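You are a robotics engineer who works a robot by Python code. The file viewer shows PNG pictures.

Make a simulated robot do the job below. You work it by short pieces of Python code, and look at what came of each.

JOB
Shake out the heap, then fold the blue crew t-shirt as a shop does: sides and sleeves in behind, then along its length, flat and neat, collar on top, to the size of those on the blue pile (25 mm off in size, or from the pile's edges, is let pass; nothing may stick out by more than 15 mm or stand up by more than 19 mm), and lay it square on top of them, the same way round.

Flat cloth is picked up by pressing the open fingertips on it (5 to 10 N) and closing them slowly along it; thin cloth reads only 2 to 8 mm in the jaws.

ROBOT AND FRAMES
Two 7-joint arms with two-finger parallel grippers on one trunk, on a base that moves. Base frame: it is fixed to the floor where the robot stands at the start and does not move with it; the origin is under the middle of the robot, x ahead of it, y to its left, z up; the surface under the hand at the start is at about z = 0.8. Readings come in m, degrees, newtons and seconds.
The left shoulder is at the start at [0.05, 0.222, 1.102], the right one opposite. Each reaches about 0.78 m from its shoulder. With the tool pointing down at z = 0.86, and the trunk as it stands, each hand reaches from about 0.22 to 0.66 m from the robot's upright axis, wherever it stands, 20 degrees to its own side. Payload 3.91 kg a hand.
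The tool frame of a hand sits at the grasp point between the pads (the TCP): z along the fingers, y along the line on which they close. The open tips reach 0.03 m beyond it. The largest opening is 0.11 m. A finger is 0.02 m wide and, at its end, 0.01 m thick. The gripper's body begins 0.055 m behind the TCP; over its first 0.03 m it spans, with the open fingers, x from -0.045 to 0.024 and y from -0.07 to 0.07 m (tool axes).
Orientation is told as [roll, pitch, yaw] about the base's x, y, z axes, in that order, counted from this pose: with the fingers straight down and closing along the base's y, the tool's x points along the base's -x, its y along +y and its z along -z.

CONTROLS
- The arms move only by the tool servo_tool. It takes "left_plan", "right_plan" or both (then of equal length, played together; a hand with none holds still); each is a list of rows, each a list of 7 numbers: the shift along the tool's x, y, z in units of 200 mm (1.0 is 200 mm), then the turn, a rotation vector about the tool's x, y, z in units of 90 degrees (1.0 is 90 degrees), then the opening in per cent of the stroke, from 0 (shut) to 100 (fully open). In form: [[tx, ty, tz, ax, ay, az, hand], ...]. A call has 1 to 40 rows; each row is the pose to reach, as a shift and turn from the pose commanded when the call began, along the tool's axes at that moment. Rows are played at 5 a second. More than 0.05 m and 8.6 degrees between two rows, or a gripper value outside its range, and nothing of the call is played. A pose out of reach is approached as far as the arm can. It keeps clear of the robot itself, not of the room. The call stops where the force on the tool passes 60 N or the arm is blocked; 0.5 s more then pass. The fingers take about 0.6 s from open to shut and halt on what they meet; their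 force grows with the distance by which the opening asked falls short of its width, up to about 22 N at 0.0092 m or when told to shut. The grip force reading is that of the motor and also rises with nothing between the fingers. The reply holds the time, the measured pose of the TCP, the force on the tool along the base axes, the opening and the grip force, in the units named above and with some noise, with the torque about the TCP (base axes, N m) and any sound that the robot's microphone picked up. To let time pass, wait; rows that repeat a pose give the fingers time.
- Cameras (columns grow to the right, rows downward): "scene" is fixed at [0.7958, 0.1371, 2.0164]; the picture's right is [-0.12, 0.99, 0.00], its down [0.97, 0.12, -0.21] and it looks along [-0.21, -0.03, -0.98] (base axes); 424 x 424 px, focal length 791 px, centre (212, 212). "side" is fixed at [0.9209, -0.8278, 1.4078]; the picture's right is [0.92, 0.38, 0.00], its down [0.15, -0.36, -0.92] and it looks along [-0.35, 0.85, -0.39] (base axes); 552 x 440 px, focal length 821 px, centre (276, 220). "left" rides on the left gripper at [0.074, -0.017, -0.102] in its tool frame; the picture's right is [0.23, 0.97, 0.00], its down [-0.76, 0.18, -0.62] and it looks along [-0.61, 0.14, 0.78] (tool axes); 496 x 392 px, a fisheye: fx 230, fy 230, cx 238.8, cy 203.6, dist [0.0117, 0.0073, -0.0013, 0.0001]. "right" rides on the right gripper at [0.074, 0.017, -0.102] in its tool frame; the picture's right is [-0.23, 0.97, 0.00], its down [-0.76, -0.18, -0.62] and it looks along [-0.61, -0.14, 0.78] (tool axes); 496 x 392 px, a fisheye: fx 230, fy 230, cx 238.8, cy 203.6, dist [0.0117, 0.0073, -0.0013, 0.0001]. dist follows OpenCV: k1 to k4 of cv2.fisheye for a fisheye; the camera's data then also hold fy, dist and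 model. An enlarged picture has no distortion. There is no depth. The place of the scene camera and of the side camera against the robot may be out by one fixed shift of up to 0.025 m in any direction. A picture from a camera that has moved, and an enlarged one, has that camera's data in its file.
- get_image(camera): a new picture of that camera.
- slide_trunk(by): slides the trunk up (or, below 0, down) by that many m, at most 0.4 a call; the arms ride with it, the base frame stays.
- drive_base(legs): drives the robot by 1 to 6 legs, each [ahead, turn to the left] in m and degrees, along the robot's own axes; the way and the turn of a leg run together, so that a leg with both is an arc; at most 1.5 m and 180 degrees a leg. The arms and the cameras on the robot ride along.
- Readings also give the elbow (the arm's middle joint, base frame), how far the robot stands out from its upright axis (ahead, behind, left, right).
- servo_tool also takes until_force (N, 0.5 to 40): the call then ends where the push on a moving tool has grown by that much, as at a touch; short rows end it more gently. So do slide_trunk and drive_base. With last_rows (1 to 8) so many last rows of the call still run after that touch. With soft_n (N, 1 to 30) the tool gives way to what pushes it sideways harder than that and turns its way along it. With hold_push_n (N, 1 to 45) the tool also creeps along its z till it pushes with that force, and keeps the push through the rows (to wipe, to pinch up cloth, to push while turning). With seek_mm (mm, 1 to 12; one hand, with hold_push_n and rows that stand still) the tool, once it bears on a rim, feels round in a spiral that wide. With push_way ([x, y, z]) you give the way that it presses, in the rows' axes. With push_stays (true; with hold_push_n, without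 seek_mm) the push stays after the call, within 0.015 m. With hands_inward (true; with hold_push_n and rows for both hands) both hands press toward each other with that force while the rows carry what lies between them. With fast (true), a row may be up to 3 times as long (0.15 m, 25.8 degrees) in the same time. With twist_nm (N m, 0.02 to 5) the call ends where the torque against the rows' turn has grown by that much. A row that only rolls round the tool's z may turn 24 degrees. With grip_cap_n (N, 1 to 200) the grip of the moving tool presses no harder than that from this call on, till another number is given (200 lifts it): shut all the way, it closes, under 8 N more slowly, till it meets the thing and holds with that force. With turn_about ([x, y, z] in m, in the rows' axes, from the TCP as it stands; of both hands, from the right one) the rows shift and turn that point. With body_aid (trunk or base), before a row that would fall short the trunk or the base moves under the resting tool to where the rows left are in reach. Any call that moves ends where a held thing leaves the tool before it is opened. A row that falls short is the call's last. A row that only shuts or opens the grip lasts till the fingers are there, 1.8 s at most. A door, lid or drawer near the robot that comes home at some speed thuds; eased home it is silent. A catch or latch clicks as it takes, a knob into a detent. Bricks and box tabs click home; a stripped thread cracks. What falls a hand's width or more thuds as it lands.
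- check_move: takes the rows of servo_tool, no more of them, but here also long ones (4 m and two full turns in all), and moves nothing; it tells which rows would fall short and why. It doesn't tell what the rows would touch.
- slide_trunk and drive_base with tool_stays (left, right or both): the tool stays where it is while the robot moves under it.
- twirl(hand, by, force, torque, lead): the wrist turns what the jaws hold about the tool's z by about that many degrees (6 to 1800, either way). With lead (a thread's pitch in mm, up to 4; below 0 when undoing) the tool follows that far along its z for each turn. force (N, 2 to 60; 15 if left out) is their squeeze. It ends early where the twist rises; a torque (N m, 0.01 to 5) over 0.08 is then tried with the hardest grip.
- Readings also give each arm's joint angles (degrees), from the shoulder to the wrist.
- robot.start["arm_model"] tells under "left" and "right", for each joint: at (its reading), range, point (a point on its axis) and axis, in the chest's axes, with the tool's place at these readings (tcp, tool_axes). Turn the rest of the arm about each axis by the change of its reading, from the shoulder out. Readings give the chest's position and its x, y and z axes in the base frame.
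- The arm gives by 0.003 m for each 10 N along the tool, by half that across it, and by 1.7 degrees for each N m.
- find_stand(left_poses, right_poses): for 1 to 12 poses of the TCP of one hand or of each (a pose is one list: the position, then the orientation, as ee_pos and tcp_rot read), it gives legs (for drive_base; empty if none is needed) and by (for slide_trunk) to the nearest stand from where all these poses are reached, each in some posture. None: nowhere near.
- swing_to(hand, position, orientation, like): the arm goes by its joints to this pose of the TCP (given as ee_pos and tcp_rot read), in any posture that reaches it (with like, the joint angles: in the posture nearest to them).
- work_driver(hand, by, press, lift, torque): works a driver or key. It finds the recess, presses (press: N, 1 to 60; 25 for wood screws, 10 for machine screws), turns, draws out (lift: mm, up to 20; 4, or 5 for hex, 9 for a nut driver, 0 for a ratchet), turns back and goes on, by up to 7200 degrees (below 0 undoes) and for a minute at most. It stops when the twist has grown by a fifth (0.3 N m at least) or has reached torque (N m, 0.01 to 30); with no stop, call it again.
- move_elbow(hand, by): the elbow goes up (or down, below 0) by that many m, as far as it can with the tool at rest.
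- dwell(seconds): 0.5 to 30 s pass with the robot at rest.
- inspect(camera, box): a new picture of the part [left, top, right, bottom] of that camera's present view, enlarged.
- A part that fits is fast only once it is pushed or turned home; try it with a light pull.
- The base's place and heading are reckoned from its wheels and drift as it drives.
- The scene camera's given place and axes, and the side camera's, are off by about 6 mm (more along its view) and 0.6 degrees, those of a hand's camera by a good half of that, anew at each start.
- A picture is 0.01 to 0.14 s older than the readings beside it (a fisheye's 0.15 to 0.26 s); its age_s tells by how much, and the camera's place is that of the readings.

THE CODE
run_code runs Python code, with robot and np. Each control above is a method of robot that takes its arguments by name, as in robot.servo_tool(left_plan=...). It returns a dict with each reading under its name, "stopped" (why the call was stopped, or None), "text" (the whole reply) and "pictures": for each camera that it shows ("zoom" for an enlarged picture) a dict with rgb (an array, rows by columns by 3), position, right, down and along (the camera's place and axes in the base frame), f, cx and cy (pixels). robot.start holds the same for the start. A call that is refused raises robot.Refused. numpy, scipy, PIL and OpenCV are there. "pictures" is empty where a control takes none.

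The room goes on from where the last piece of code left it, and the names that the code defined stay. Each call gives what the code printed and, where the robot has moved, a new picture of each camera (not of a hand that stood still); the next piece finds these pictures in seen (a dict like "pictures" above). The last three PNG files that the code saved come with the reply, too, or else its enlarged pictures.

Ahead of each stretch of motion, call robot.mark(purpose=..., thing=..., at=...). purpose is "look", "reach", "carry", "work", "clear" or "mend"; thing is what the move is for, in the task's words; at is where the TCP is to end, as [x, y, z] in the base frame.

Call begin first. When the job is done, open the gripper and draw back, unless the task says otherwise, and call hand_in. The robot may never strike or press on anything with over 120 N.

Request:
begin()

```text
The code runs in /workdir/runs/start0.
t: 0.0
left_ee_pos: [0.3874, 0.254, 1.0593]
left_tcp_rot: [0.0, 0.0, 0.0]
left_ft_force: [0.0, 0.0, 0.0]
left_moment: [0.0, 0.0, 0.0]
left_gripper_width: 0.1102
left_grip_force: 0.1
left_joint angles: [-27.8, 132.8, 39.5, 109.8, 126.1, -81.1, 41.6]
left_elbow: [0.162, 0.432, 1.282]
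right_ee_pos: [0.3878, -0.112, 1.0862]
right_tcp_rot: [0.1, 0.0, -0.1]
right_ft_force: [0.0, 0.0, 0.0]
right_moment: [0.0, 0.0, 0.0]
right_gripper_width: 0.1102
right_grip_force: 0.1
right_joint angles: [120.6, 34.2, -94.2, 103.1, -62.3, 96.9, -110.2]
right_elbow: [0.272, -0.373, 1.232]
trunk travel left (down, up): [-0.344, 0.138]
robot x, y, heading: [0.0023, 0.0023, -0.0]
stands out: [0.44, 0.29, 0.51, 0.43]
chest position: [0.0, 0.0, 1.1021]
chest axes: [[1.0, 0.0, 0.0], [0.0, 1.0, 0.0], [0.0, 0.0, 1.0]]
at 0 s; pictures: scene, right, left, side
```

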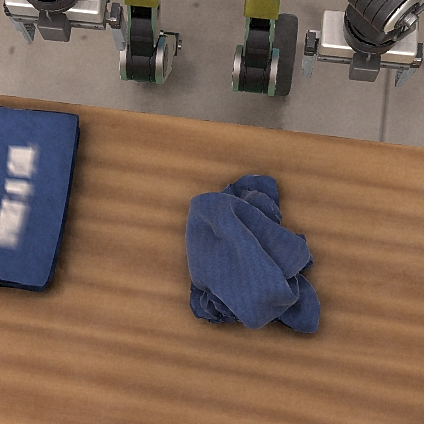

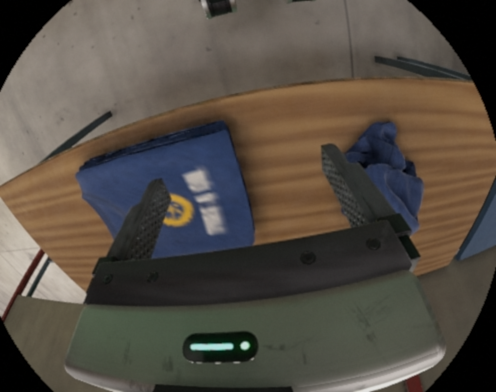

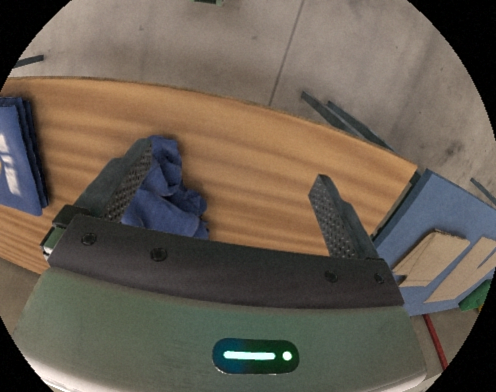

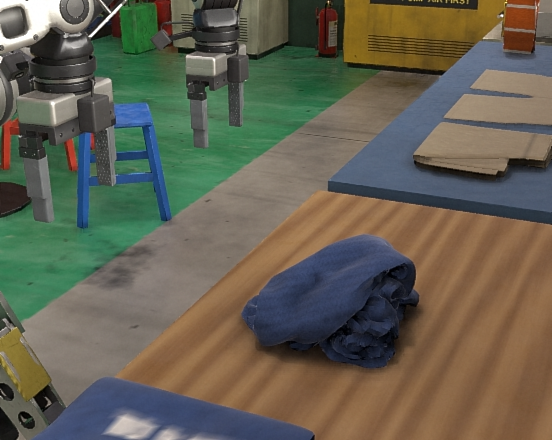

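```python
import numpy as np, cv2, json
from PIL import Image
st=robot.start
for k,v in st.items():
    if k not in('pictures','text'): print(k,v)
for c,p in st['pictures'].items():
    print(c,{k:(v if k!='rgb' else v.shape) for k,v in p.items()})
for c in ['scene','right','left']:
    im=Image.fromarray(st['pictures'][c]['rgb']); im=im.resize((im.width*2,im.height*2),Image.LANCZOS); im.save(f'{c}.png')
```

```text
stopped None
t 0.0
left_ee_pos [0.3874, 0.254, 1.0593]
left_tcp_rot [0.0, 0.0, 0.0]
left_ft_force [0.0, 0.0, 0.0]
left_moment [0.0, 0.0, 0.0]
left_gripper_width 0.1102
left_grip_force 0.1
left_joint angles [-27.8, 132.8, 39.5, 109.8, 126.1, -81.1, 41.6]
left_elbow [0.162, 0.432, 1.282]
right_ee_pos [0.3878, -0.112, 1.0862]
right_tcp_rot [0.1, 0.0, -0.1]
right_ft_force [0.0, 0.0, 0.0]
right_moment [0.0, 0.0, 0.0]
right_gripper_width 0.1102
right_grip_force 0.1
right_joint angles [120.6, 34.2, -94.2, 103.1, -62.3, 96.9, -110.2]
right_elbow [0.272, -0.373, 1.232]
trunk travel left (down, up) [-0.344, 0.138]
robot x, y, heading [0.0023, 0.0023, -0.0]
stands out [0.44, 0.29, 0.51, 0.43]
chest position [0.0, 0.0, 1.1021]
chest axes [[1.0, 0.0, 0.0], [0.0, 1.0, 0.0], [0.0, 0.0, 1.0]]
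arm_model {'left': {'at': [-27.8, 132.79, 39.52, 109.84, 126.15, -81.13, 41.59], 'range': [[-66.0, 170.0], [-23.0, 147.0], [-147.0, 147.0], [2.0, 144.0], [-164.0, 164.0], [-115.0, 115.0], [-172.0, 172.0]], 'point': [[0.05, 0.1578, 0.0], [0.05, 0.2222, 0.0], [0.0783, 0.2878, 0.0536], [0.1623, 0.432, 0.1799], [0.2425, 0.3824, 0.1774], [0.3873, 0.254, 0.1473], [0.3873, 0.254, 0.0923]], 'axis': [[0.0, -1.0, 0.0], [0.8846, 0.0, -0.4664], [-0.3168, -0.7339, -0.6009], [0.2989, 0.524, -0.7975], [-0.7392, 0.6557, 0.1538], [-0.6636, -0.748, -0.0006], [-0.0006, -0.0002, 1.0]], 'slides': [False, False, False, False, False, False, False], 'tcp': [0.3874, 0.2541, -0.0427], 'tool_axes': [[-1.0, -0.0002, -0.0006], [-0.0002, 1.0, 0.0002], [0.0006, 0.0002, -1.0]]}, 'right': {'at': [120.64, 34.22, -94.18, 103.11, -62.33, 96.92, -110.23], 'range': [[-66.0, 170.0], [-23.0, 147.0], [-147.0, 147.0], [2.0, 144.0], [-164.0, 164.0], [-115.0, 115.0], [-172.0, 172.0]], 'point': [[0.05, -0.1578, 0.0], [0.05, -0.2222, 0.0], [0.1135, -0.2724, 0.0376], [0.2721, -0.3731, 0.1299], [0.3201, -0.2945, 0.1503], [0.3876, -0.1123, 0.1742], [0.3877, -0.1122, 0.1192]], 'axis': [[0.0, -1.0, 0.0], [0.5097, 0.0, -0.8604], [0.7114, -0.5624, 0.4214], [-0.4731, 0.0602, 0.879], [0.3449, 0.9307, 0.1218], [-0.9377, 0.3475, -0.0002], [0.0006, 0.0012, -1.0]], 'slides': [False, False, False, False, False, False, False], 'tcp': [0.3878, -0.112, -0.0158], 'tool_axes': [[-1.0, 0.0018, -0.0006], [0.0018, 1.0, 0.0012], [0.0006, 0.0012, -1.0]]}}
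scene {'position': array([0.7958, 0.1371, 2.0164]), 'right': array([-0.1184,  0.993 ,  0.    ]), 'down': array([ 0.9703,  0.1157, -0.2124]), 'along': array([-0.2109, -0.0251, -0.9772]), 'f': 791.2, 'cx': 212.0, 'cy': 212.0, 'age_s': 0.031, 'rgb': (424, 424, 3)}
right {'position': array([ 0.3132, -0.0952,  1.1878]), 'right': array([0.2277, 0.9737, 0.001 ]), 'down': array([ 0.7612, -0.1787,  0.6235]), 'along': array([ 0.6073, -0.1413, -0.7818]), 'f': 230.0, 'cx': 238.8, 'cy': 203.6, 'fy': 230.0, 'dist': array([ 0.0117,  0.0073, -0.0013,  0.0001]), 'model': 'fisheye', 'age_s': 0.235, 'rgb': (392, 496, 3)}
left {'position': array([0.3134, 0.2367, 1.1612]), 'right': array([-2.286e-01,  9.735e-01, -3.000e-04]), 'down': array([0.7609, 0.1789, 0.6237]), 'along': array([ 0.6073,  0.1424, -0.7816]), 'f': 230.0, 'cx': 238.8, 'cy': 203.6, 'fy': 230.0, 'dist': array([ 0.0117,  0.0073, -0.0013,  0.0001]), 'model': 'fisheye', 'age_s': 0.217, 'rgb': (392, 496, 3)}
side {'position': array([ 0.9209, -0.8278,  1.4078]), 'right': array([0.9239, 0.3826, 0.    ]), 'down': array([ 0.1477, -0.3566, -0.9225]), 'along': array([-0.353 ,  0.8523, -0.386 ]), 'f': 821.1, 'cx': 276.0, 'cy': 220.0, 'age_s': 0.027, 'rgb': (440, 552, 3)}
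at 0 s; pictures: scene.png, right.png, left.png
```

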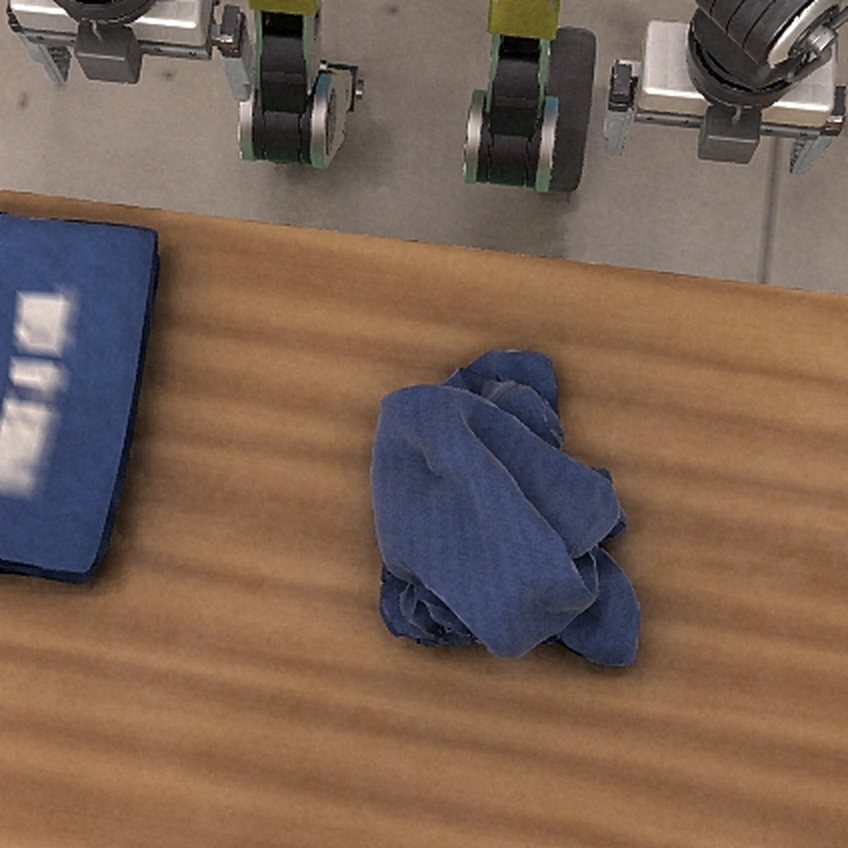

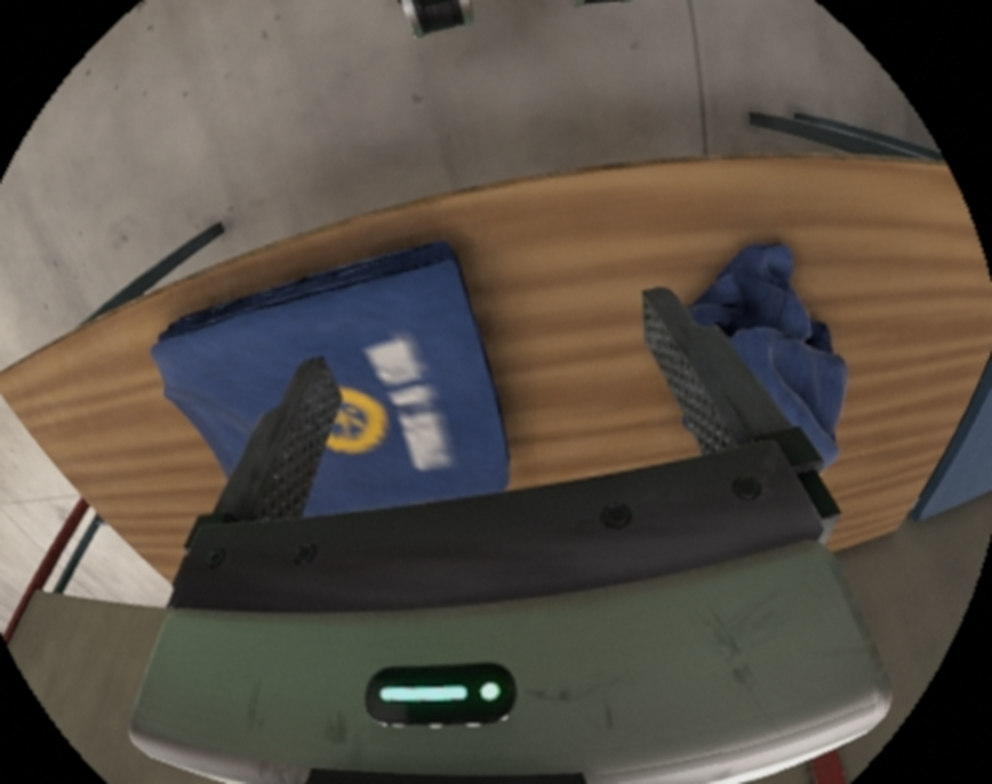

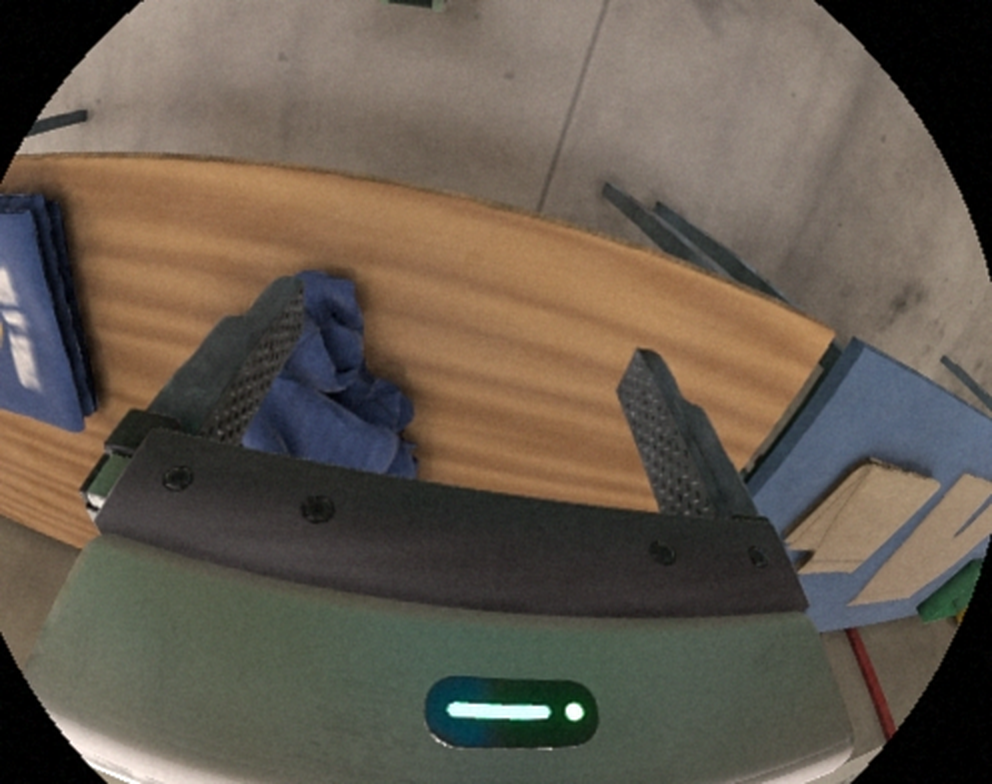

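```python
import time
from scipy.spatial.transform import Rotation as R
def proj(p,P):
    P=np.atleast_2d(np.array(P,float)); d=P-np.array(p['position'])
    x=d@np.array(p['right']); y=d@np.array(p['down']); z=d@np.array(p['along'])
    if p.get('model')=='fisheye':
        r=np.hypot(x,y); th=np.arctan2(r,z); k=p['dist']
        td=th*(1+k[0]*th**2+k[1]*th**4+k[2]*th**6+k[3]*th**8)
        s=td/np.maximum(r,1e-9)
        return np.stack([p['f']*x*s+p['cx'],p.get('fy',p['f'])*y*s+p['cy']],-1)
    z=np.where(z>1e-6,z,1e-6)
    return np.stack([p['f']*x/z+p['cx'],p['f']*y/z+p['cy']],-1)
def ray(p,u,v):
    a=(u-p['cx'])/p['f']; b=(v-p['cy'])/p.get('fy',p['f'])
    if p.get('model')=='fisheye':
        td=np.hypot(a,b); th=td; k=p['dist']
        for _ in range(20): th=td/(1+k[0]*th**2+k[1]*th**4+k[2]*th**6+k[3]*th**8)
        s=np.sin(th)/max(td,1e-9); d=np.array([a*s,b*s,np.cos(th)])
    else: d=np.array([a,b,1.]); d/=np.linalg.norm(d)
    return d[0]*np.array(p['right'])+d[1]*np.array(p['down'])+d[2]*np.array(p['along'])
def bp(p,u,v,z=0.8):
    d=ray(p,u,v); o=np.array(p['position']); return o+d*(z-o[2])/d[2]
def tri(obs):
    A=np.zeros((3,3));b=np.zeros(3)
    for p,u,v in obs:
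        d=ray(p,u,v);M=np.eye(3)-np.outer(d,d);A+=M;b+=M@np.array(p['position'])
    X=np.linalg.solve(A,b)
    return X,[np.linalg.norm(np.cross(ray(p,u,v),X-np.array(p['position']))) for p,u,v in obs]
def ortho(p,z=0.8,xr=(0.3,1.1),yr=(-0.7,0.9),res=0.0015,grid=0.1,name=None,gain=1.0):
    # picture: right = +y, down = +x  (like scene camera)
    xs=np.arange(xr[0],xr[1],res); ys=np.arange(yr[0],yr[1],res)
    X,Y=np.meshgrid(xs,ys,indexing='ij'); P=np.stack([X.ravel(),Y.ravel(),np.full(X.size,z)],-1)
    uv=proj(p,P).reshape(X.shape+(2,)).astype(np.float32)
    im=cv2.remap(p['rgb'],uv[...,0],uv[...,1],cv2.INTER_CUBIC)
    im=np.clip(im.astype(float)*gain,0,255).astype(np.uint8)
    if grid:
        ov=im.copy()
        for x in np.arange(np.ceil(xr[0]/grid)*grid,xr[1],grid):
            r=int(round((x-xr[0])/res)); cv2.line(ov,(0,r),(im.shape[1],r),(255,255,255),1)
        for y in np.arange(np.ceil(yr[0]/grid)*grid,yr[1],grid):
            c=int(round((y-yr[0])/res)); cv2.line(ov,(c,0),(c,im.shape[0]),(255,255,255),1)
        im=cv2.addWeighted(im,0.75,ov,0.25,0)
        for x in np.arange(np.ceil(xr[0]/grid)*grid,xr[1],grid):
            r=int(round((x-xr[0])/res)); cv2.putText(im,f'{x:.2f}',(2,r-2),0,0.4,(255,255,0),1)
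        for y in np.arange(np.ceil(yr[0]/grid)*grid,yr[1],grid):
            c=int(round((y-yr[0])/res)); cv2.putText(im,f'{y:.2f}',(c+2,12),0,0.4,(255,255,0),1)
    if name: Image.fromarray(im).save(name)
    return im
P0=st['pictures']
ortho(P0['right'],name='o_r.png'); ortho(P0['left'],name='o_l.png')
a=ortho(P0['scene']); b=ortho(P0['side']); Image.fromarray(np.vstack([a,b])).save('o_s.png')
```

```text
at 0 s; pictures: o_r.png, o_l.png, o_s.png
```

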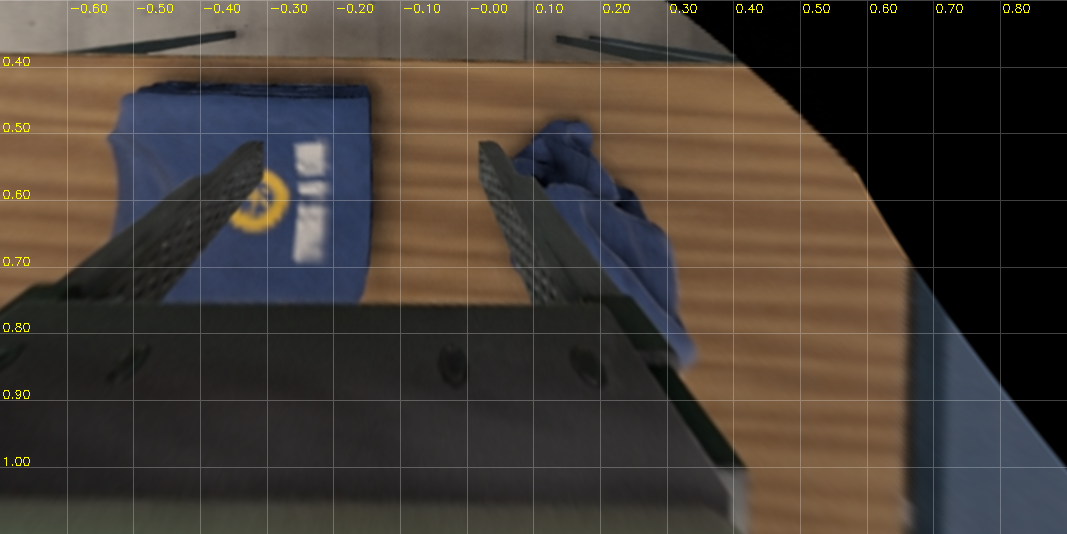

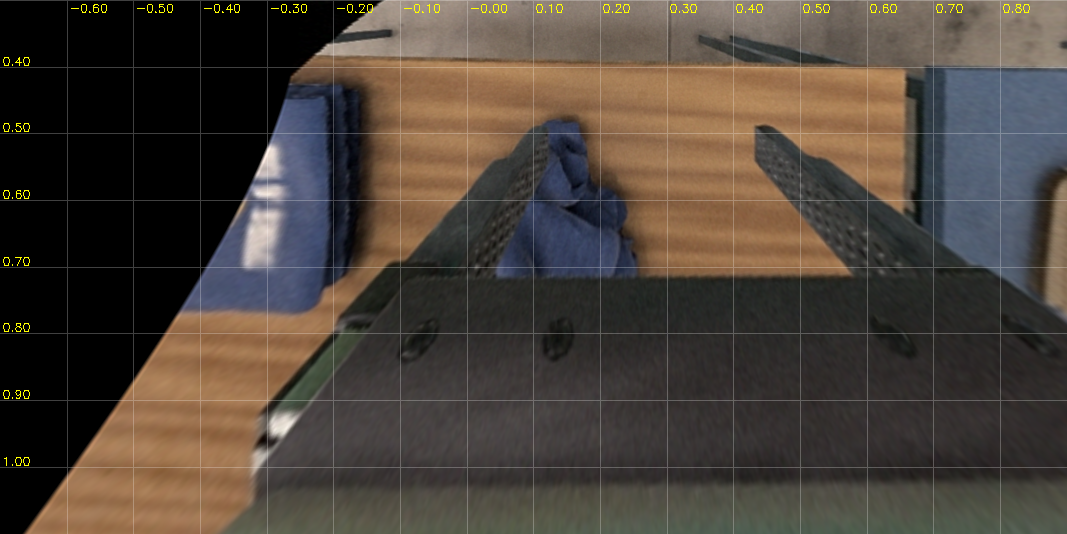

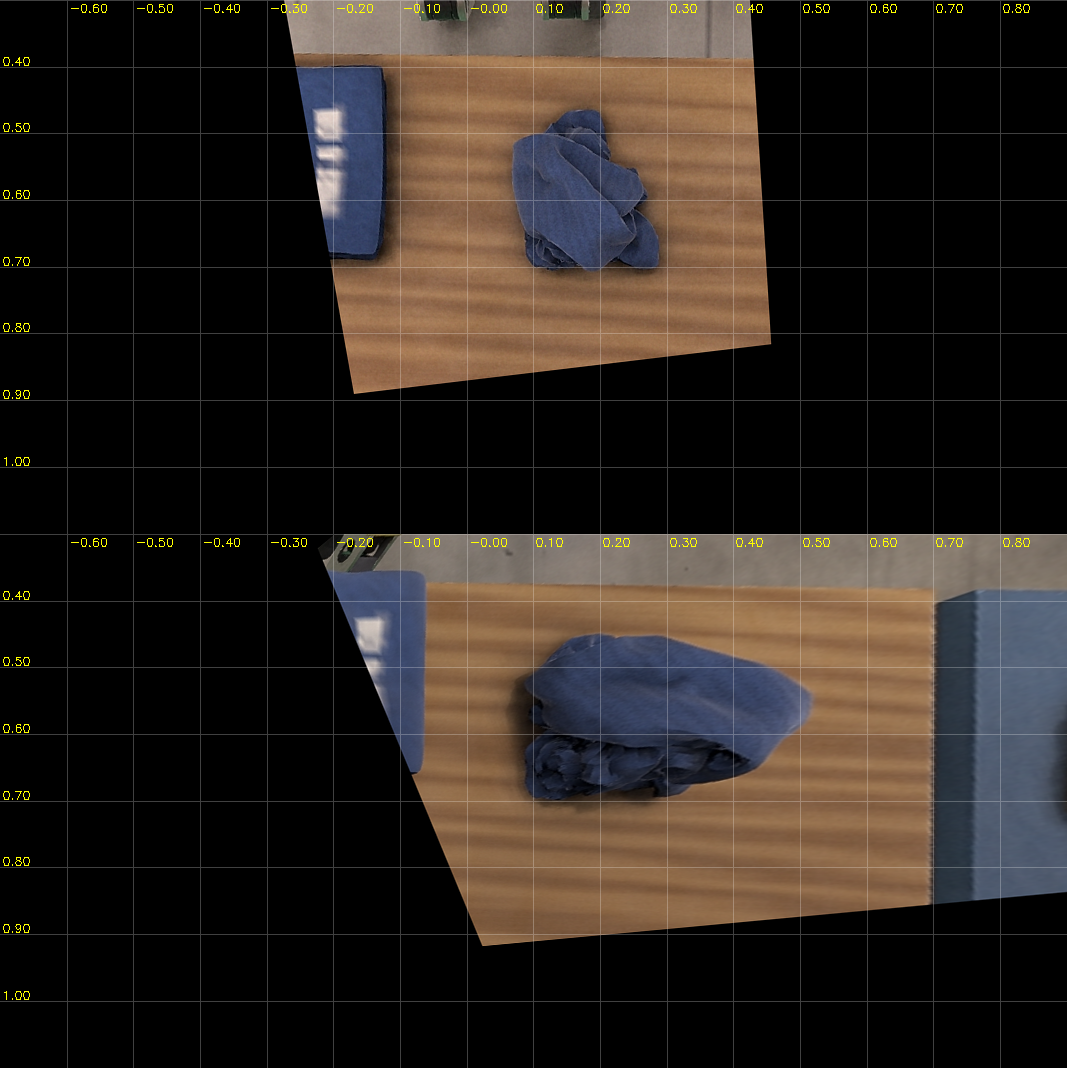

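```python
def zoom(cam,box,name=None):
    r=robot.inspect(camera=cam,box=box); p=r['pictures']['zoom']
    if name: Image.fromarray(p['rgb']).save(name)
    return p
z1=zoom('scene',[160,160,340,340],'z1.png'); z2=zoom('side',[230,210,440,380],'z2.png'); z3=zoom('right',[60,100,280,280],'z3.png')
for z in (z1,z2,z3): print({k:(v if k!='rgb' else v.shape) for k,v in z.items()})
```

```text
{'position': array([0.7958, 0.1371, 2.0164]), 'right': array([-0.1184,  0.993 ,  0.    ]), 'down': array([ 0.9703,  0.1157, -0.2124]), 'along': array([-0.2109, -0.0251, -0.9772]), 'f': 1863.7, 'cx': 122.5, 'cy': 122.5, 'age_s': 0.031, 'rgb': (424, 424, 3)}
{'position': array([ 0.9209, -0.8278,  1.4078]), 'right': array([0.9239, 0.3826, 0.    ]), 'down': array([ 0.1477, -0.3566, -0.9225]), 'along': array([-0.353 ,  0.8523, -0.386 ]), 'f': 2125.1, 'cx': 123.3, 'cy': 25.9, 'age_s': 0.027, 'rgb': (440, 552, 3)}
{'position': array([ 0.3132, -0.0952,  1.1878]), 'right': array([0.2277, 0.9737, 0.001 ]), 'down': array([ 0.7612, -0.1787,  0.6235]), 'along': array([ 0.6073, -0.1413, -0.7818]), 'f': 395.1, 'cx': 419.2, 'cy': 283.3, 'age_s': 0.235, 'rgb': (496, 496, 3)}
at 0 s; pictures: z1.png, z2.png, z3.png
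```

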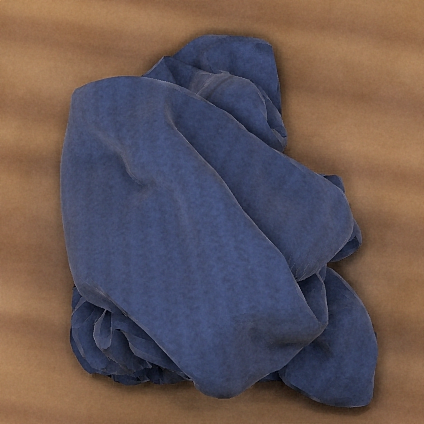

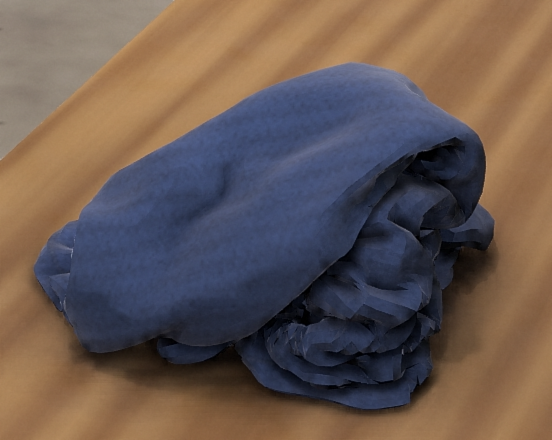

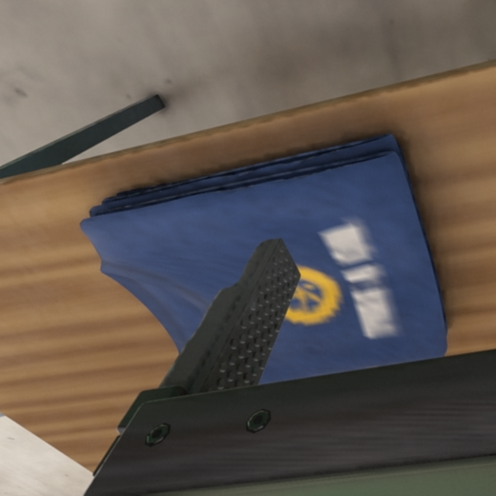

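```python
def enh(im,gamma=0.7,sc=2):
    a=(np.clip(im/255.,0,1)**gamma*255).astype(np.uint8)
    return cv2.resize(a,None,fx=sc,fy=sc,interpolation=cv2.INTER_CUBIC)
def zavg(cam,box,n=3):
    ps=[zoom(cam,box) for _ in range(n)]
    p=dict(ps[0]); p['rgb']=np.mean([q['rgb'] for q in ps],0).astype(np.uint8); return p
def mosaic(cam,box,nx=2,ny=2,n=1):
    l,t,r,b=box; w=(r-l)/nx; h=(b-t)/ny; rows=[]
    for j in range(ny):
        rows.append(np.hstack([zavg(cam,[l+i*w,t+j*h,l+(i+1)*w,t+(j+1)*h],n)['rgb'] for i in range(nx)]))
    return np.vstack(rows)
m=mosaic('scene',[170,170,334,334]); Image.fromarray(enh(m*1.3,0.9,1)).save('z1.png')
m=mosaic('side',[235,222,425,374]); Image.fromarray(enh(m*1.5,0.8,1)).save('z2.png')
z=zoom('left',[110,125,230,245]); Image.fromarray(enh(z['rgb']*1.3,0.8,1.6)).save('z3.png')
print(bp(P0['right'],417,275),bp(P0['right'],450,265),bp(P0['left'],42,273),bp(P0['left'],0,257),bp(P0['right'],0,187),bp(P0['right'],84,290))
```

```text
[1.15054764 0.46605007 0.8       ] [1.1730436  0.67539358 0.8       ] [ 1.137703   -0.40571895  0.8       ] [ 1.15462515 -0.70077646  0.8       ] [ 0.38127489 -0.8707753   0.8       ] [ 0.92236988 -0.91491609  0.8       ]
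at 0 s; pictures: z1.png, z2.png, z3.png
```

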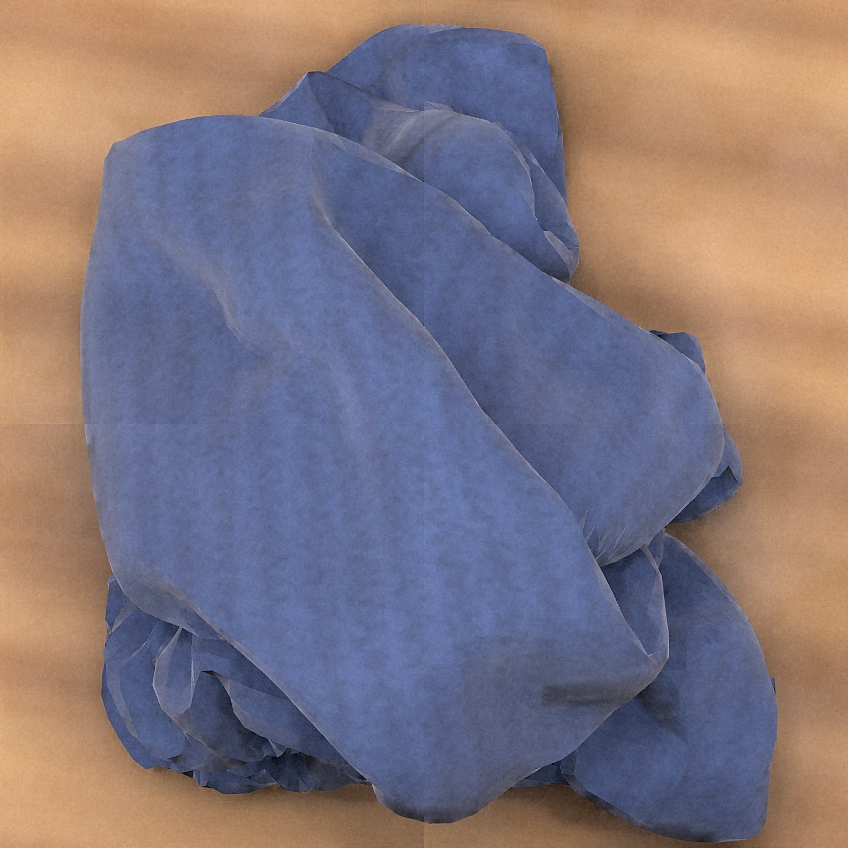

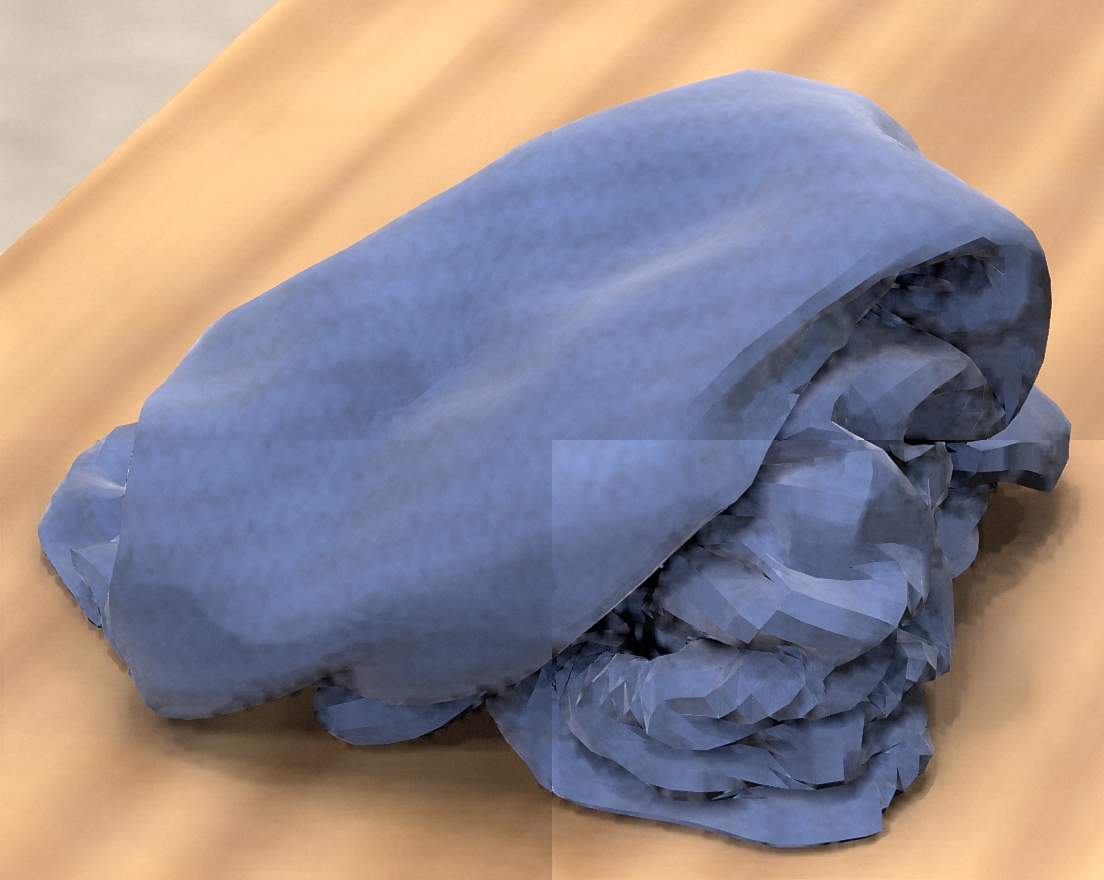

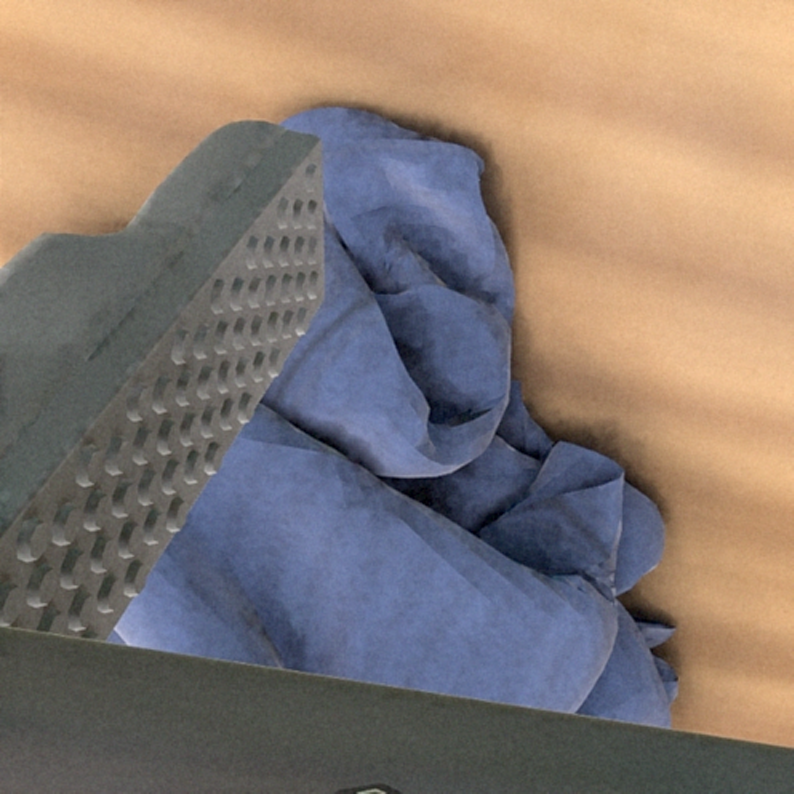

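```python
S=P0['scene'];D=P0['side'];L=P0['left'];Rr=P0['right']
def m2s(u,v): return (170+u*164/848,170+v*164/848)
def m2d(u,v): return (235+u*190/1104,222+v*152/880)
print('corner',tri([(S,*m2s(108,148)),(D,*m2d(150,712))]))
print('top',tri([(S,*m2s(425,815)),(D,*m2d(1020,225))]))
print('far tip',tri([(S,*m2s(760,835)),(D,*m2d(1060,480))]))
print('pile near corner',tri([(S,78.5,115.5),(D,105,377),(Rr,226,129),(L,15.5,106)]))
print('pile near corner',tri([(S,78.5,115.5),(D,105,377)]),tri([(Rr,226,129),(L,15.5,106)]))
print('pile far corner',tri([(S,47,285),(D,314,430)]))
print('knee R',tri([(S,145,80),(Rr,220,15)]),'knee L',tri([(S,255,92),(L,208,4)]))
a=zoom('scene',[100,0,320,110],'z1.png'); b=zoom('side',[0,270,170,440],'z2.png')
print(proj(D,[[0.3,-0.05,0.4],[0.2,-0.05,0.55],[0.1,-0.05,0.7],[0.25,-0.08,0.5]]))
```

```text
corner (array([0.5215903 , 0.07177271, 0.80923514]), [np.float64(0.003755094025650182), np.float64(0.003755109773480267)])
top (array([0.70835933, 0.18193894, 0.9218109 ]), [np.float64(0.005958508057650254), np.float64(0.005958552162758286)])
far tip (array([0.69717839, 0.2865333 , 0.79911608]), [np.float64(0.0020565844030468183), np.float64(0.0020572780207102122)])
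pile near corner (array([ 0.42024522, -0.13161852,  0.85977329]), [np.float64(0.017004812414349195), np.float64(0.009008525973358933), np.float64(0.009907676075162419), np.float64(0.004890118796881679)])
pile near corner (array([ 0.40832329, -0.12051883,  0.84262367]), [np.float64(0.005967855440950701), np.float64(0.005967815874233087)]) (array([ 0.42594772, -0.14098521,  0.85690831]), [np.float64(0.00017425873906949533), np.float64(0.00017124096479584054)])
pile far corner (array([ 0.67857287, -0.12395428,  0.84582041]), [np.float64(0.0037625562893191093), np.float64(0.003762552415007758)])
knee R (array([ 0.1838078 , -0.10402556,  0.40358767]), [np.float64(0.023005839531515113), np.float64(0.02300547366097091)]) knee L (array([0.22301458, 0.1469568 , 0.54901925]), [np.float64(0.01000703755529648), np.float64(0.010006279609547258)])
[[ 97.67084306 582.14819213]
 [ 33.68110188 487.98550908]
 [-32.66798243 390.35098702]
 [ 52.226192   536.27204541]]
at 0 s; pictures: z1.png, z2.png
```

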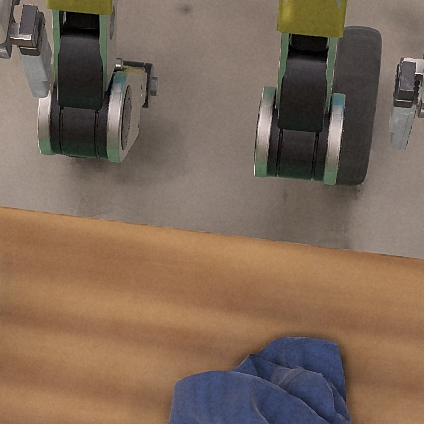

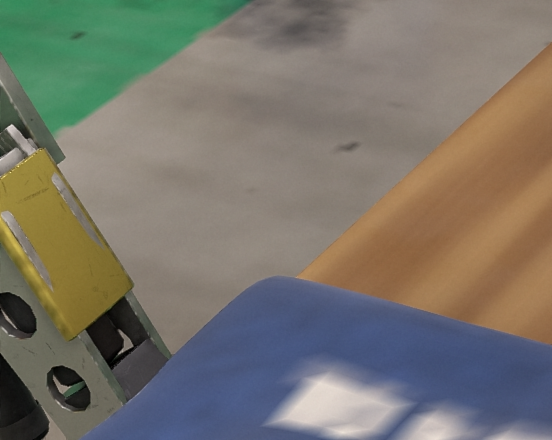

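```python
from scipy.interpolate import PchipInterpolator
from scipy.spatial.transform import Slerp
from scipy.optimize import least_squares
R0=np.diag([-1.,1,-1])
def rpy2M(r): return R.from_euler('xyz',r,degrees=True).as_matrix()@R0
def M2rpy(M): return R.from_matrix(M@R0).as_euler('xyz',degrees=True)
def axes(z,y):
    z=np.array(z,float); z/=np.linalg.norm(z); y=np.array(y,float); y=y-z*(y@z); y/=np.linalg.norm(y)
    return np.stack([np.cross(y,z),y,z],1)
def asM(r):
    r=np.array(r,float); return r if r.shape==(3,3) else rpy2M(r)
ST={k:v for k,v in st.items() if k not in('pictures','text','arm_model')}
OPEN={'left':100.,'right':100.}
def upd(r):
    for k,v in r.items():
        if k not in('pictures','text'): ST[k]=v
    return r
def pose(h): return np.array(ST[h+'_ee_pos'],float),rpy2M(ST[h+'_tcp_rot'])
def show(r=None):
    if r is not None and r.get('stopped'): print('STOPPED:',r['stopped'])
    if r is not None:
        ex=[l for l in r['text'].split('\n') if l and not l.startswith(('left_','right_','t:','trunk travel','robot x','stands out','chest'))]
        if ex: print(' | '.join(ex))
    for h in('left','right'):
        print(h,ST[h+'_ee_pos'],ST[h+'_tcp_rot'],'F',ST[h+'_ft_force'],'w',ST[h+'_gripper_width'],'g',ST[h+'_grip_force'],'q',ST[h+'_joint angles'])
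    print('t',ST['t'],'base',ST['robot x, y, heading'],'chest',ST['chest position'])
def to_rows(h,ps,Ms,os_):
    p0,M0=pose(h); rows=[]
    for p,M,o in zip(ps,Ms,os_):
        rows.append([*(M0.T@(p-p0)/0.2),*(R.from_matrix(M0.T@M).as_rotvec(degrees=True)/90),float(np.clip(o,0,100))])
    return [[float(x) for x in r] for r in rows]
def build(wl,step=0.04,astep=7.,ease=True,nmin=2,start=None):
    # wl: {hand:[(pos,rot,open),...]} same count; None = keep
    K={}
    for h,w in wl.items():
        p,M=pose(h) if start is None else start[h]; o=OPEN[h]; k=[(p,M,o)]
        for a in w:
            a=list(a)+[None]*(3-len(a))
            p=p if a[0] is None else np.array(a[0],float); M=M if a[1] is None else asM(a[1]); o=o if a[2] is None else a[2]
            k.append((p,M,o))
        K[h]=k
    n=len(next(iter(K.values()))); c=[0]
    for i in range(1,n):
        c.append(c[-1]+max(0.3,max(max(np.linalg.norm(k[i][0]-k[i-1][0])/step,np.degrees(R.from_matrix(k[i][1].T@k[i-1][1]).magnitude())/astep) for k in K.values())))
    c=np.array(c); tt=np.linspace(0,c[-1],800); Dn={}; cost=np.zeros(799)
    F={}
    for h,k in K.items():
        fp=PchipInterpolator(c,np.array([a[0] for a in k])) if n>2 else (lambda t,k=k:k[0][0]+np.outer(np.atleast_1d(t)/c[-1],k[1][0]-k[0][0]))
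        fr=Slerp(c,R.from_matrix([a[1] for a in k])); F[h]=(fp,fr,[a[2] for a in k])
        P=fp(tt); Q=fr(tt)
        cost=np.maximum(cost,np.maximum(np.linalg.norm(np.diff(P,axis=0),axis=1)/step,np.degrees((Q[:-1].inv()*Q[1:]).magnitude())/astep))
    s=np.r_[0,np.cumsum(cost+1e-6)]
    N=max(nmin,int(np.ceil(s[-1]+(1.4 if ease else 0))))
    w=np.ones(N)
    if ease and N>=4: w[0]=0.55; w[-1]=0.35; w[-2]=0.75
    u=np.cumsum(w)/w.sum()*s[-1]; t=np.clip(np.interp(u,s,tt),0,c[-1])
    return {h:(F[h][0](t),F[h][1](t).as_matrix(),np.interp(t,c,F[h][2])) for h in K}
def play(T,**kw):
    N=len(next(iter(T.values()))[0]); r=None
    nch=int(np.ceil(N/40)); sz=int(np.ceil(N/nch))
    for i in range(0,N,sz):
        a={h+'_plan':to_rows(h,T[h][0][i:i+sz],T[h][1][i:i+sz],T[h][2][i:i+sz]) for h in T}
        r=upd(robot.servo_tool(**a,**kw))
        for h in T: OPEN[h]=float(T[h][2][i:i+sz][-1])
        if r['stopped']: break
    return r
def move(left=None,right=None,step=0.04,astep=7.,ease=True,nmin=2,quiet=False,**kw):
    wl={h:w for h,w in(('left',left),('right',right)) if w is not None}
    r=play(build(wl,step,astep,ease,nmin),**kw)
    if not quiet: show(r)
    return r
def check(left=None,right=None,step=0.06,astep=10.):
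    wl={h:w for h,w in(('left',left),('right',right)) if w is not None}
    T=build(wl,step,astep,False)
    r=robot.check_move(**{h+'_plan':to_rows(h,*T[h]) for h in T}); print(len(next(iter(T.values()))[0]),'rows:',r['text']); return r
AM=st['arm_model']
def fk(h,q,full=False):
    m=AM[h]; Rm=np.eye(3); t=np.zeros(3); pts=[]
    for i in range(7):
        a=np.array(m['axis'][i]); a=a/np.linalg.norm(a); p=np.array(m['point'][i]); pts.append(Rm@p+t)
        Q=R.from_rotvec(a*np.radians(q[i]-m['at'][i])).as_matrix()
        t=Rm@(p-Q@p)+t; Rm=Rm@Q
    P=Rm@np.array(m['tcp'])+t; M=Rm@np.array(m['tool_axes']).T
    return (P,M,np.array(pts)) if full else (P,M)
def ik(h,p,M,base=None,cz=None,q0=None,tries=1,margin=3):
    if base is None: base=ST['robot x, y, heading']
    if cz is None: cz=ST['chest position'][2]
    Rb=R.from_euler('z',base[2],degrees=True).as_matrix()
    pl=Rb.T@(np.array(p)-np.array([base[0],base[1],cz])); Ml=Rb.T@asM(M)
    rg=np.array(AM[h]['range']); lo=rg[:,0]+margin; hi=rg[:,1]-margin; best=None
    q0=np.array(ST[h+'_joint angles'] if q0 is None else q0,float)
    for k in range(tries):
        qs=np.clip(q0,lo+1e-3,hi-1e-3) if k==0 else np.random.uniform(lo,hi)
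        def f(q):
            P,Mq=fk(h,q); return np.r_[(P-pl)*100,R.from_matrix(Mq@Ml.T).as_rotvec()*30,(q-qs)*0.0007]
        s=least_squares(f,qs,bounds=(lo,hi),max_nfev=60); e=np.linalg.norm(s.fun[:6])/100
        if best is None or e<best[1]: best=(s.x,e)
        if e<0.001: break
    return best
for h in AM: print(fk(h,ST[h+'_joint angles']))
print('legs',bp(L,304,93,0),bp(Rr,376,59,0),bp(Rr,111,114,0))
c0=np.array([0.548,0.072,0.83])
check(right=[(c0+[-0.02,-0.02,0.1],[0,0,45],60),(c0,None,60),(c0+[0,0,0.15],None,0),([0.52,0.05,1.3],[0,-50,20]),([0.5,0.05,1.62],[0,-100,20])])
```

```text
(array([ 0.38774853,  0.25429018, -0.04265822]), array([[-9.99998372e-01, -9.25298727e-04,  1.67331237e-03],
       [-9.24491297e-04,  9.99999459e-01,  5.54918308e-04],
       [-1.67378493e-03,  5.53490444e-04, -9.99998646e-01]]))
(array([ 0.3877409 , -0.11186422, -0.0161262 ]), array([[-9.99999034e-01,  2.26181995e-03, -6.49986322e-04],
       [ 2.26021403e-03,  9.99998855e-01,  1.36421547e-03],
       [ 6.50909271e-04,  1.36166409e-03, -9.99999758e-01]]))
legs [0.44668531 0.60497251 0.        ] [4.51179752e-01 6.16955153e-01 2.22044605e-16] [ 0.43463528 -0.86931561  0.        ]
20 rows: right hand would fall short: row 6, 7, 8, 9, 10, 20 (row 6: joint 7 at its end (1 is at the shoulder); short by 0.049 m and 0.0 degrees; the last pose is in reach with the trunk moved by 0.1 m; with body_aid the robot looks for a place from which the rows are in reach)
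at 0 s; pictures: scene, side
```

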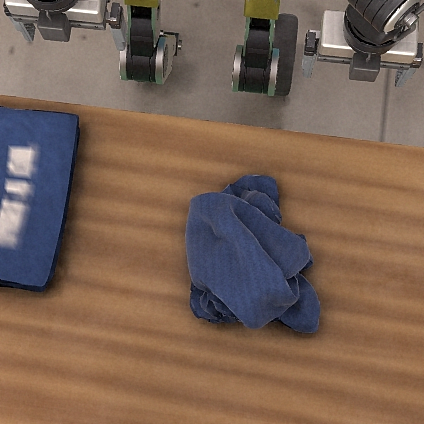

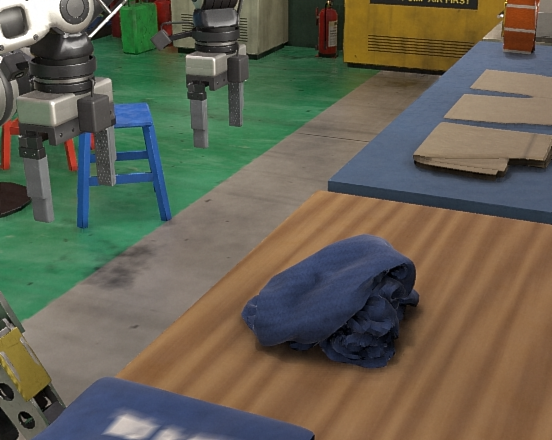

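```python
check(left=[(c0+[-0.02,-0.0,0.1],[0,0,45],60),(c0,None,60),(c0+[0,0,0.15],None,0),([0.52,0.1,1.3],[0,-50,0]),([0.5,0.12,1.55],[0,-90,-20])])
q=None
for p,r_ in [(c0+[-0.02,0,0.1],[0,0,45]),(c0,[0,0,45]),(c0+[0,0,0.15],[0,0,45]),([0.52,0.1,1.3],[0,-50,0]),([0.5,0.12,1.55],[0,-90,-20])]:
    q,e=ik('left',p,r_,q0=q); print(np.round(q),round(e,4))
```

```text
21 rows: left hand would fall short: row 3, 4, 5, 6, 7, 8, 9, 10, 11, 12, 13, 14, 15, 16, 17, 18, 19, 20, 21 (row 3: joint 1, 2 at its end (1 is at the shoulder); short by 0.029 m and 4.0 degrees; another posture of the arm reaches the last pose; with body_aid the robot looks for a place from which the rows are in reach)
[-63. 144.  61. 100. 109. -65. 101.] 0.103
[-63. 144.  48. 103. 107. -50. 100.] 0.1441
[-63. 144.  67.  95. 110. -72.  98.] 0.1062
[-45. 144.  90.  95.  85. -82.  59.] 0.05
[-32. 144.  90.  76.  85. -50.  36.] 0.0415
at 0 s; pictures: scene, side
```

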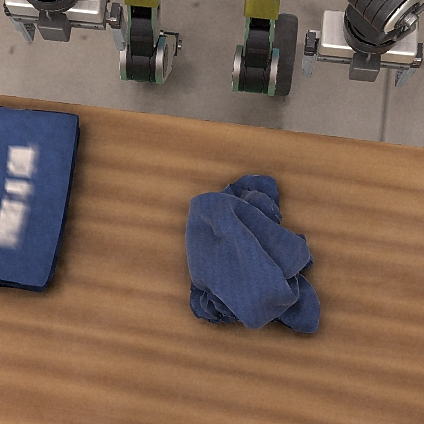

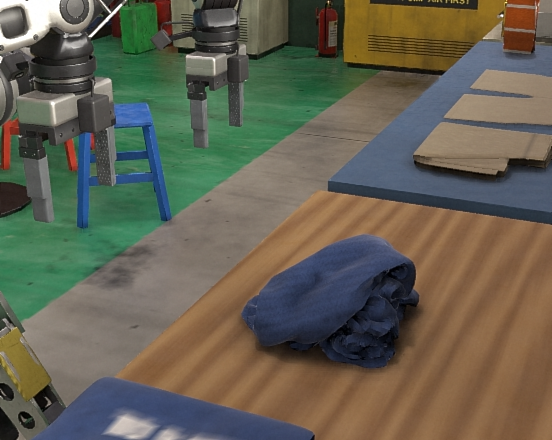

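```python
def ik2(h,p,M,base=None,cz=None,q0=None,wc=0.02,wq=0.0003):
    # ik that also keeps away from the joint limits
    if base is None: base=ST['robot x, y, heading']
    if cz is None: cz=ST['chest position'][2]
    Rb=R.from_euler('z',base[2],degrees=True).as_matrix()
    pl=Rb.T@(np.array(p)-np.array([base[0],base[1],cz])); Ml=Rb.T@asM(M)
    rg=np.array(AM[h]['range']); lo=rg[:,0]+1; hi=rg[:,1]-1; mid=rg.mean(1); hw=(rg[:,1]-rg[:,0])/2
    qs=np.clip(np.array(ST[h+'_joint angles'] if q0 is None else q0,float),lo+.01,hi-.01)
    def f(q):
        P,Mq=fk(h,q); return np.r_[(P-pl)*100,R.from_matrix(Mq@Ml.T).as_rotvec()*30,(q-qs)*wq,wc*((q-mid)/hw)**3*5]
    s=least_squares(f,qs,bounds=(lo,hi),max_nfev=80); return s.x,np.linalg.norm(s.fun[:6])/100
def fams(h,p,M,n=14,**k):
    out=[]; rg=np.array(AM[h]['range'])
    for i in range(n):
        q,e=ik2(h,p,M,q0=np.random.uniform(rg[:,0],rg[:,1]),wq=0,**k)
        if e<0.002 and not any(np.abs(q-o).max()<12 for o in out): out.append(q)
    for q in out: print('  ',h,np.round(q),'elbow',np.round(fk(h,q,True)[2][3],2))
    return out
np.set_printoptions(suppress=True,precision=4,linewidth=160)
for h,p,r_ in [('left',[0.45,0.2,0.83],[0,0,0]),('right',[0.45,-0.2,0.83],[0,0,0]),('left',c0,[0,0,45]),('right',c0,[0,0,45]),('right',c0,[0,-20,45]),('right',c0,[0,0,-135])]:
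    print(h,p,r_); fams(h,p,r_)
```

```text
left [0.45, 0.2, 0.83] [0, 0, 0]
   left [  85.   45.  -99.  100.  -96.   78. -124.] elbow [ 0.27  0.42 -0.02]
   left [ 81.  45. -94. 100.  82. -81.  55.] elbow [ 0.27  0.42 -0.03]
right [0.45, -0.2, 0.83] [0, 0, 0]
   right [  85.   46.  -99.  100.  -96.   78. -125.] elbow [ 0.27 -0.42 -0.02]
   right [ 81.  46. -94. 100.  82. -81.  55.] elbow [ 0.27 -0.42 -0.03]
left [0.548 0.072 0.83 ] [0, 0, 45]
   left [ 85.  13. -98.  61. -90.  79. -86.] elbow [ 0.34  0.27 -0.03]
   left [ 82.  13. -92.  61.  85. -83.  93.] elbow [ 0.34  0.27 -0.04]
   left [  49.  -22.    4.   61.  161.  111. -127.] elbow [ 0.27  0.11 -0.17]
   left [  91.   11. -109.   61.  100.  -74.   93.] elbow [ 0.35  0.26 -0.  ]
   left [  53.   -4.  -28.   61.   21. -110.   73.] elbow [ 0.3   0.19 -0.16]
   left [ 72.  12. -74.  61.  69. -92.  91.] elbow [ 0.33  0.26 -0.09]
right [0.548 0.072 0.83 ] [0, 0, 45]
   right [ 79. -18. -85.  24.  78. -84.  -2.] elbow [ 0.32 -0.11 -0.05]
right [0.548 0.072 0.83 ] [0, -20, 45]
   right [  83.    2.  -98.   63.  -99.   60. -162.] elbow [ 0.35 -0.21 -0.04]
   right [ 72.   2. -79.  63.  65. -71.  15.] elbow [ 0.33 -0.21 -0.09]
   right [ 62.  -1. -62.  63.  49. -80.   9.] elbow [ 0.32 -0.2  -0.13]
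right [0.548 0.072 0.83 ] [0, 0, -135]
   right [ 81. -18. -93.  24. -93.  82.  -2.] elbow [ 0.32 -0.11 -0.04]
at 0 s; pictures: none, as the robot has not moved
```

```python
robot.mark(purpose='reach',thing='blue crew t-shirt (hem corner on top of the heap)',at=[0.548,0.072,0.83])
r=upd(robot.swing_to(hand='left',position=[0.525,0.07,1.01],orientation=[0,0,45],like=[95,15,-92,70,85,-83,93])); show(r)
```

```text
left [0.5249, 0.0703, 1.0103] [0.1, 0.0, 44.8] F [-0.9, -0.7, 0.1] w 0.1102 g 0.1 q [98.3, 15.7, -83.8, 67.7, 94.3, -100.9, 97.6]
right [0.3878, -0.112, 1.0864] [0.1, -0.1, -0.1] F [-0.9, 0.2, 0.1] w 0.1102 g 0.0 q [120.8, 34.2, -94.1, 102.9, -62.2, 97.1, -110.3]
t 4.9 base [0.0023, 0.0023, -0.0] chest [-0.0, -0.0001, 1.1007]
at 5 s; pictures: scene, left, side
```

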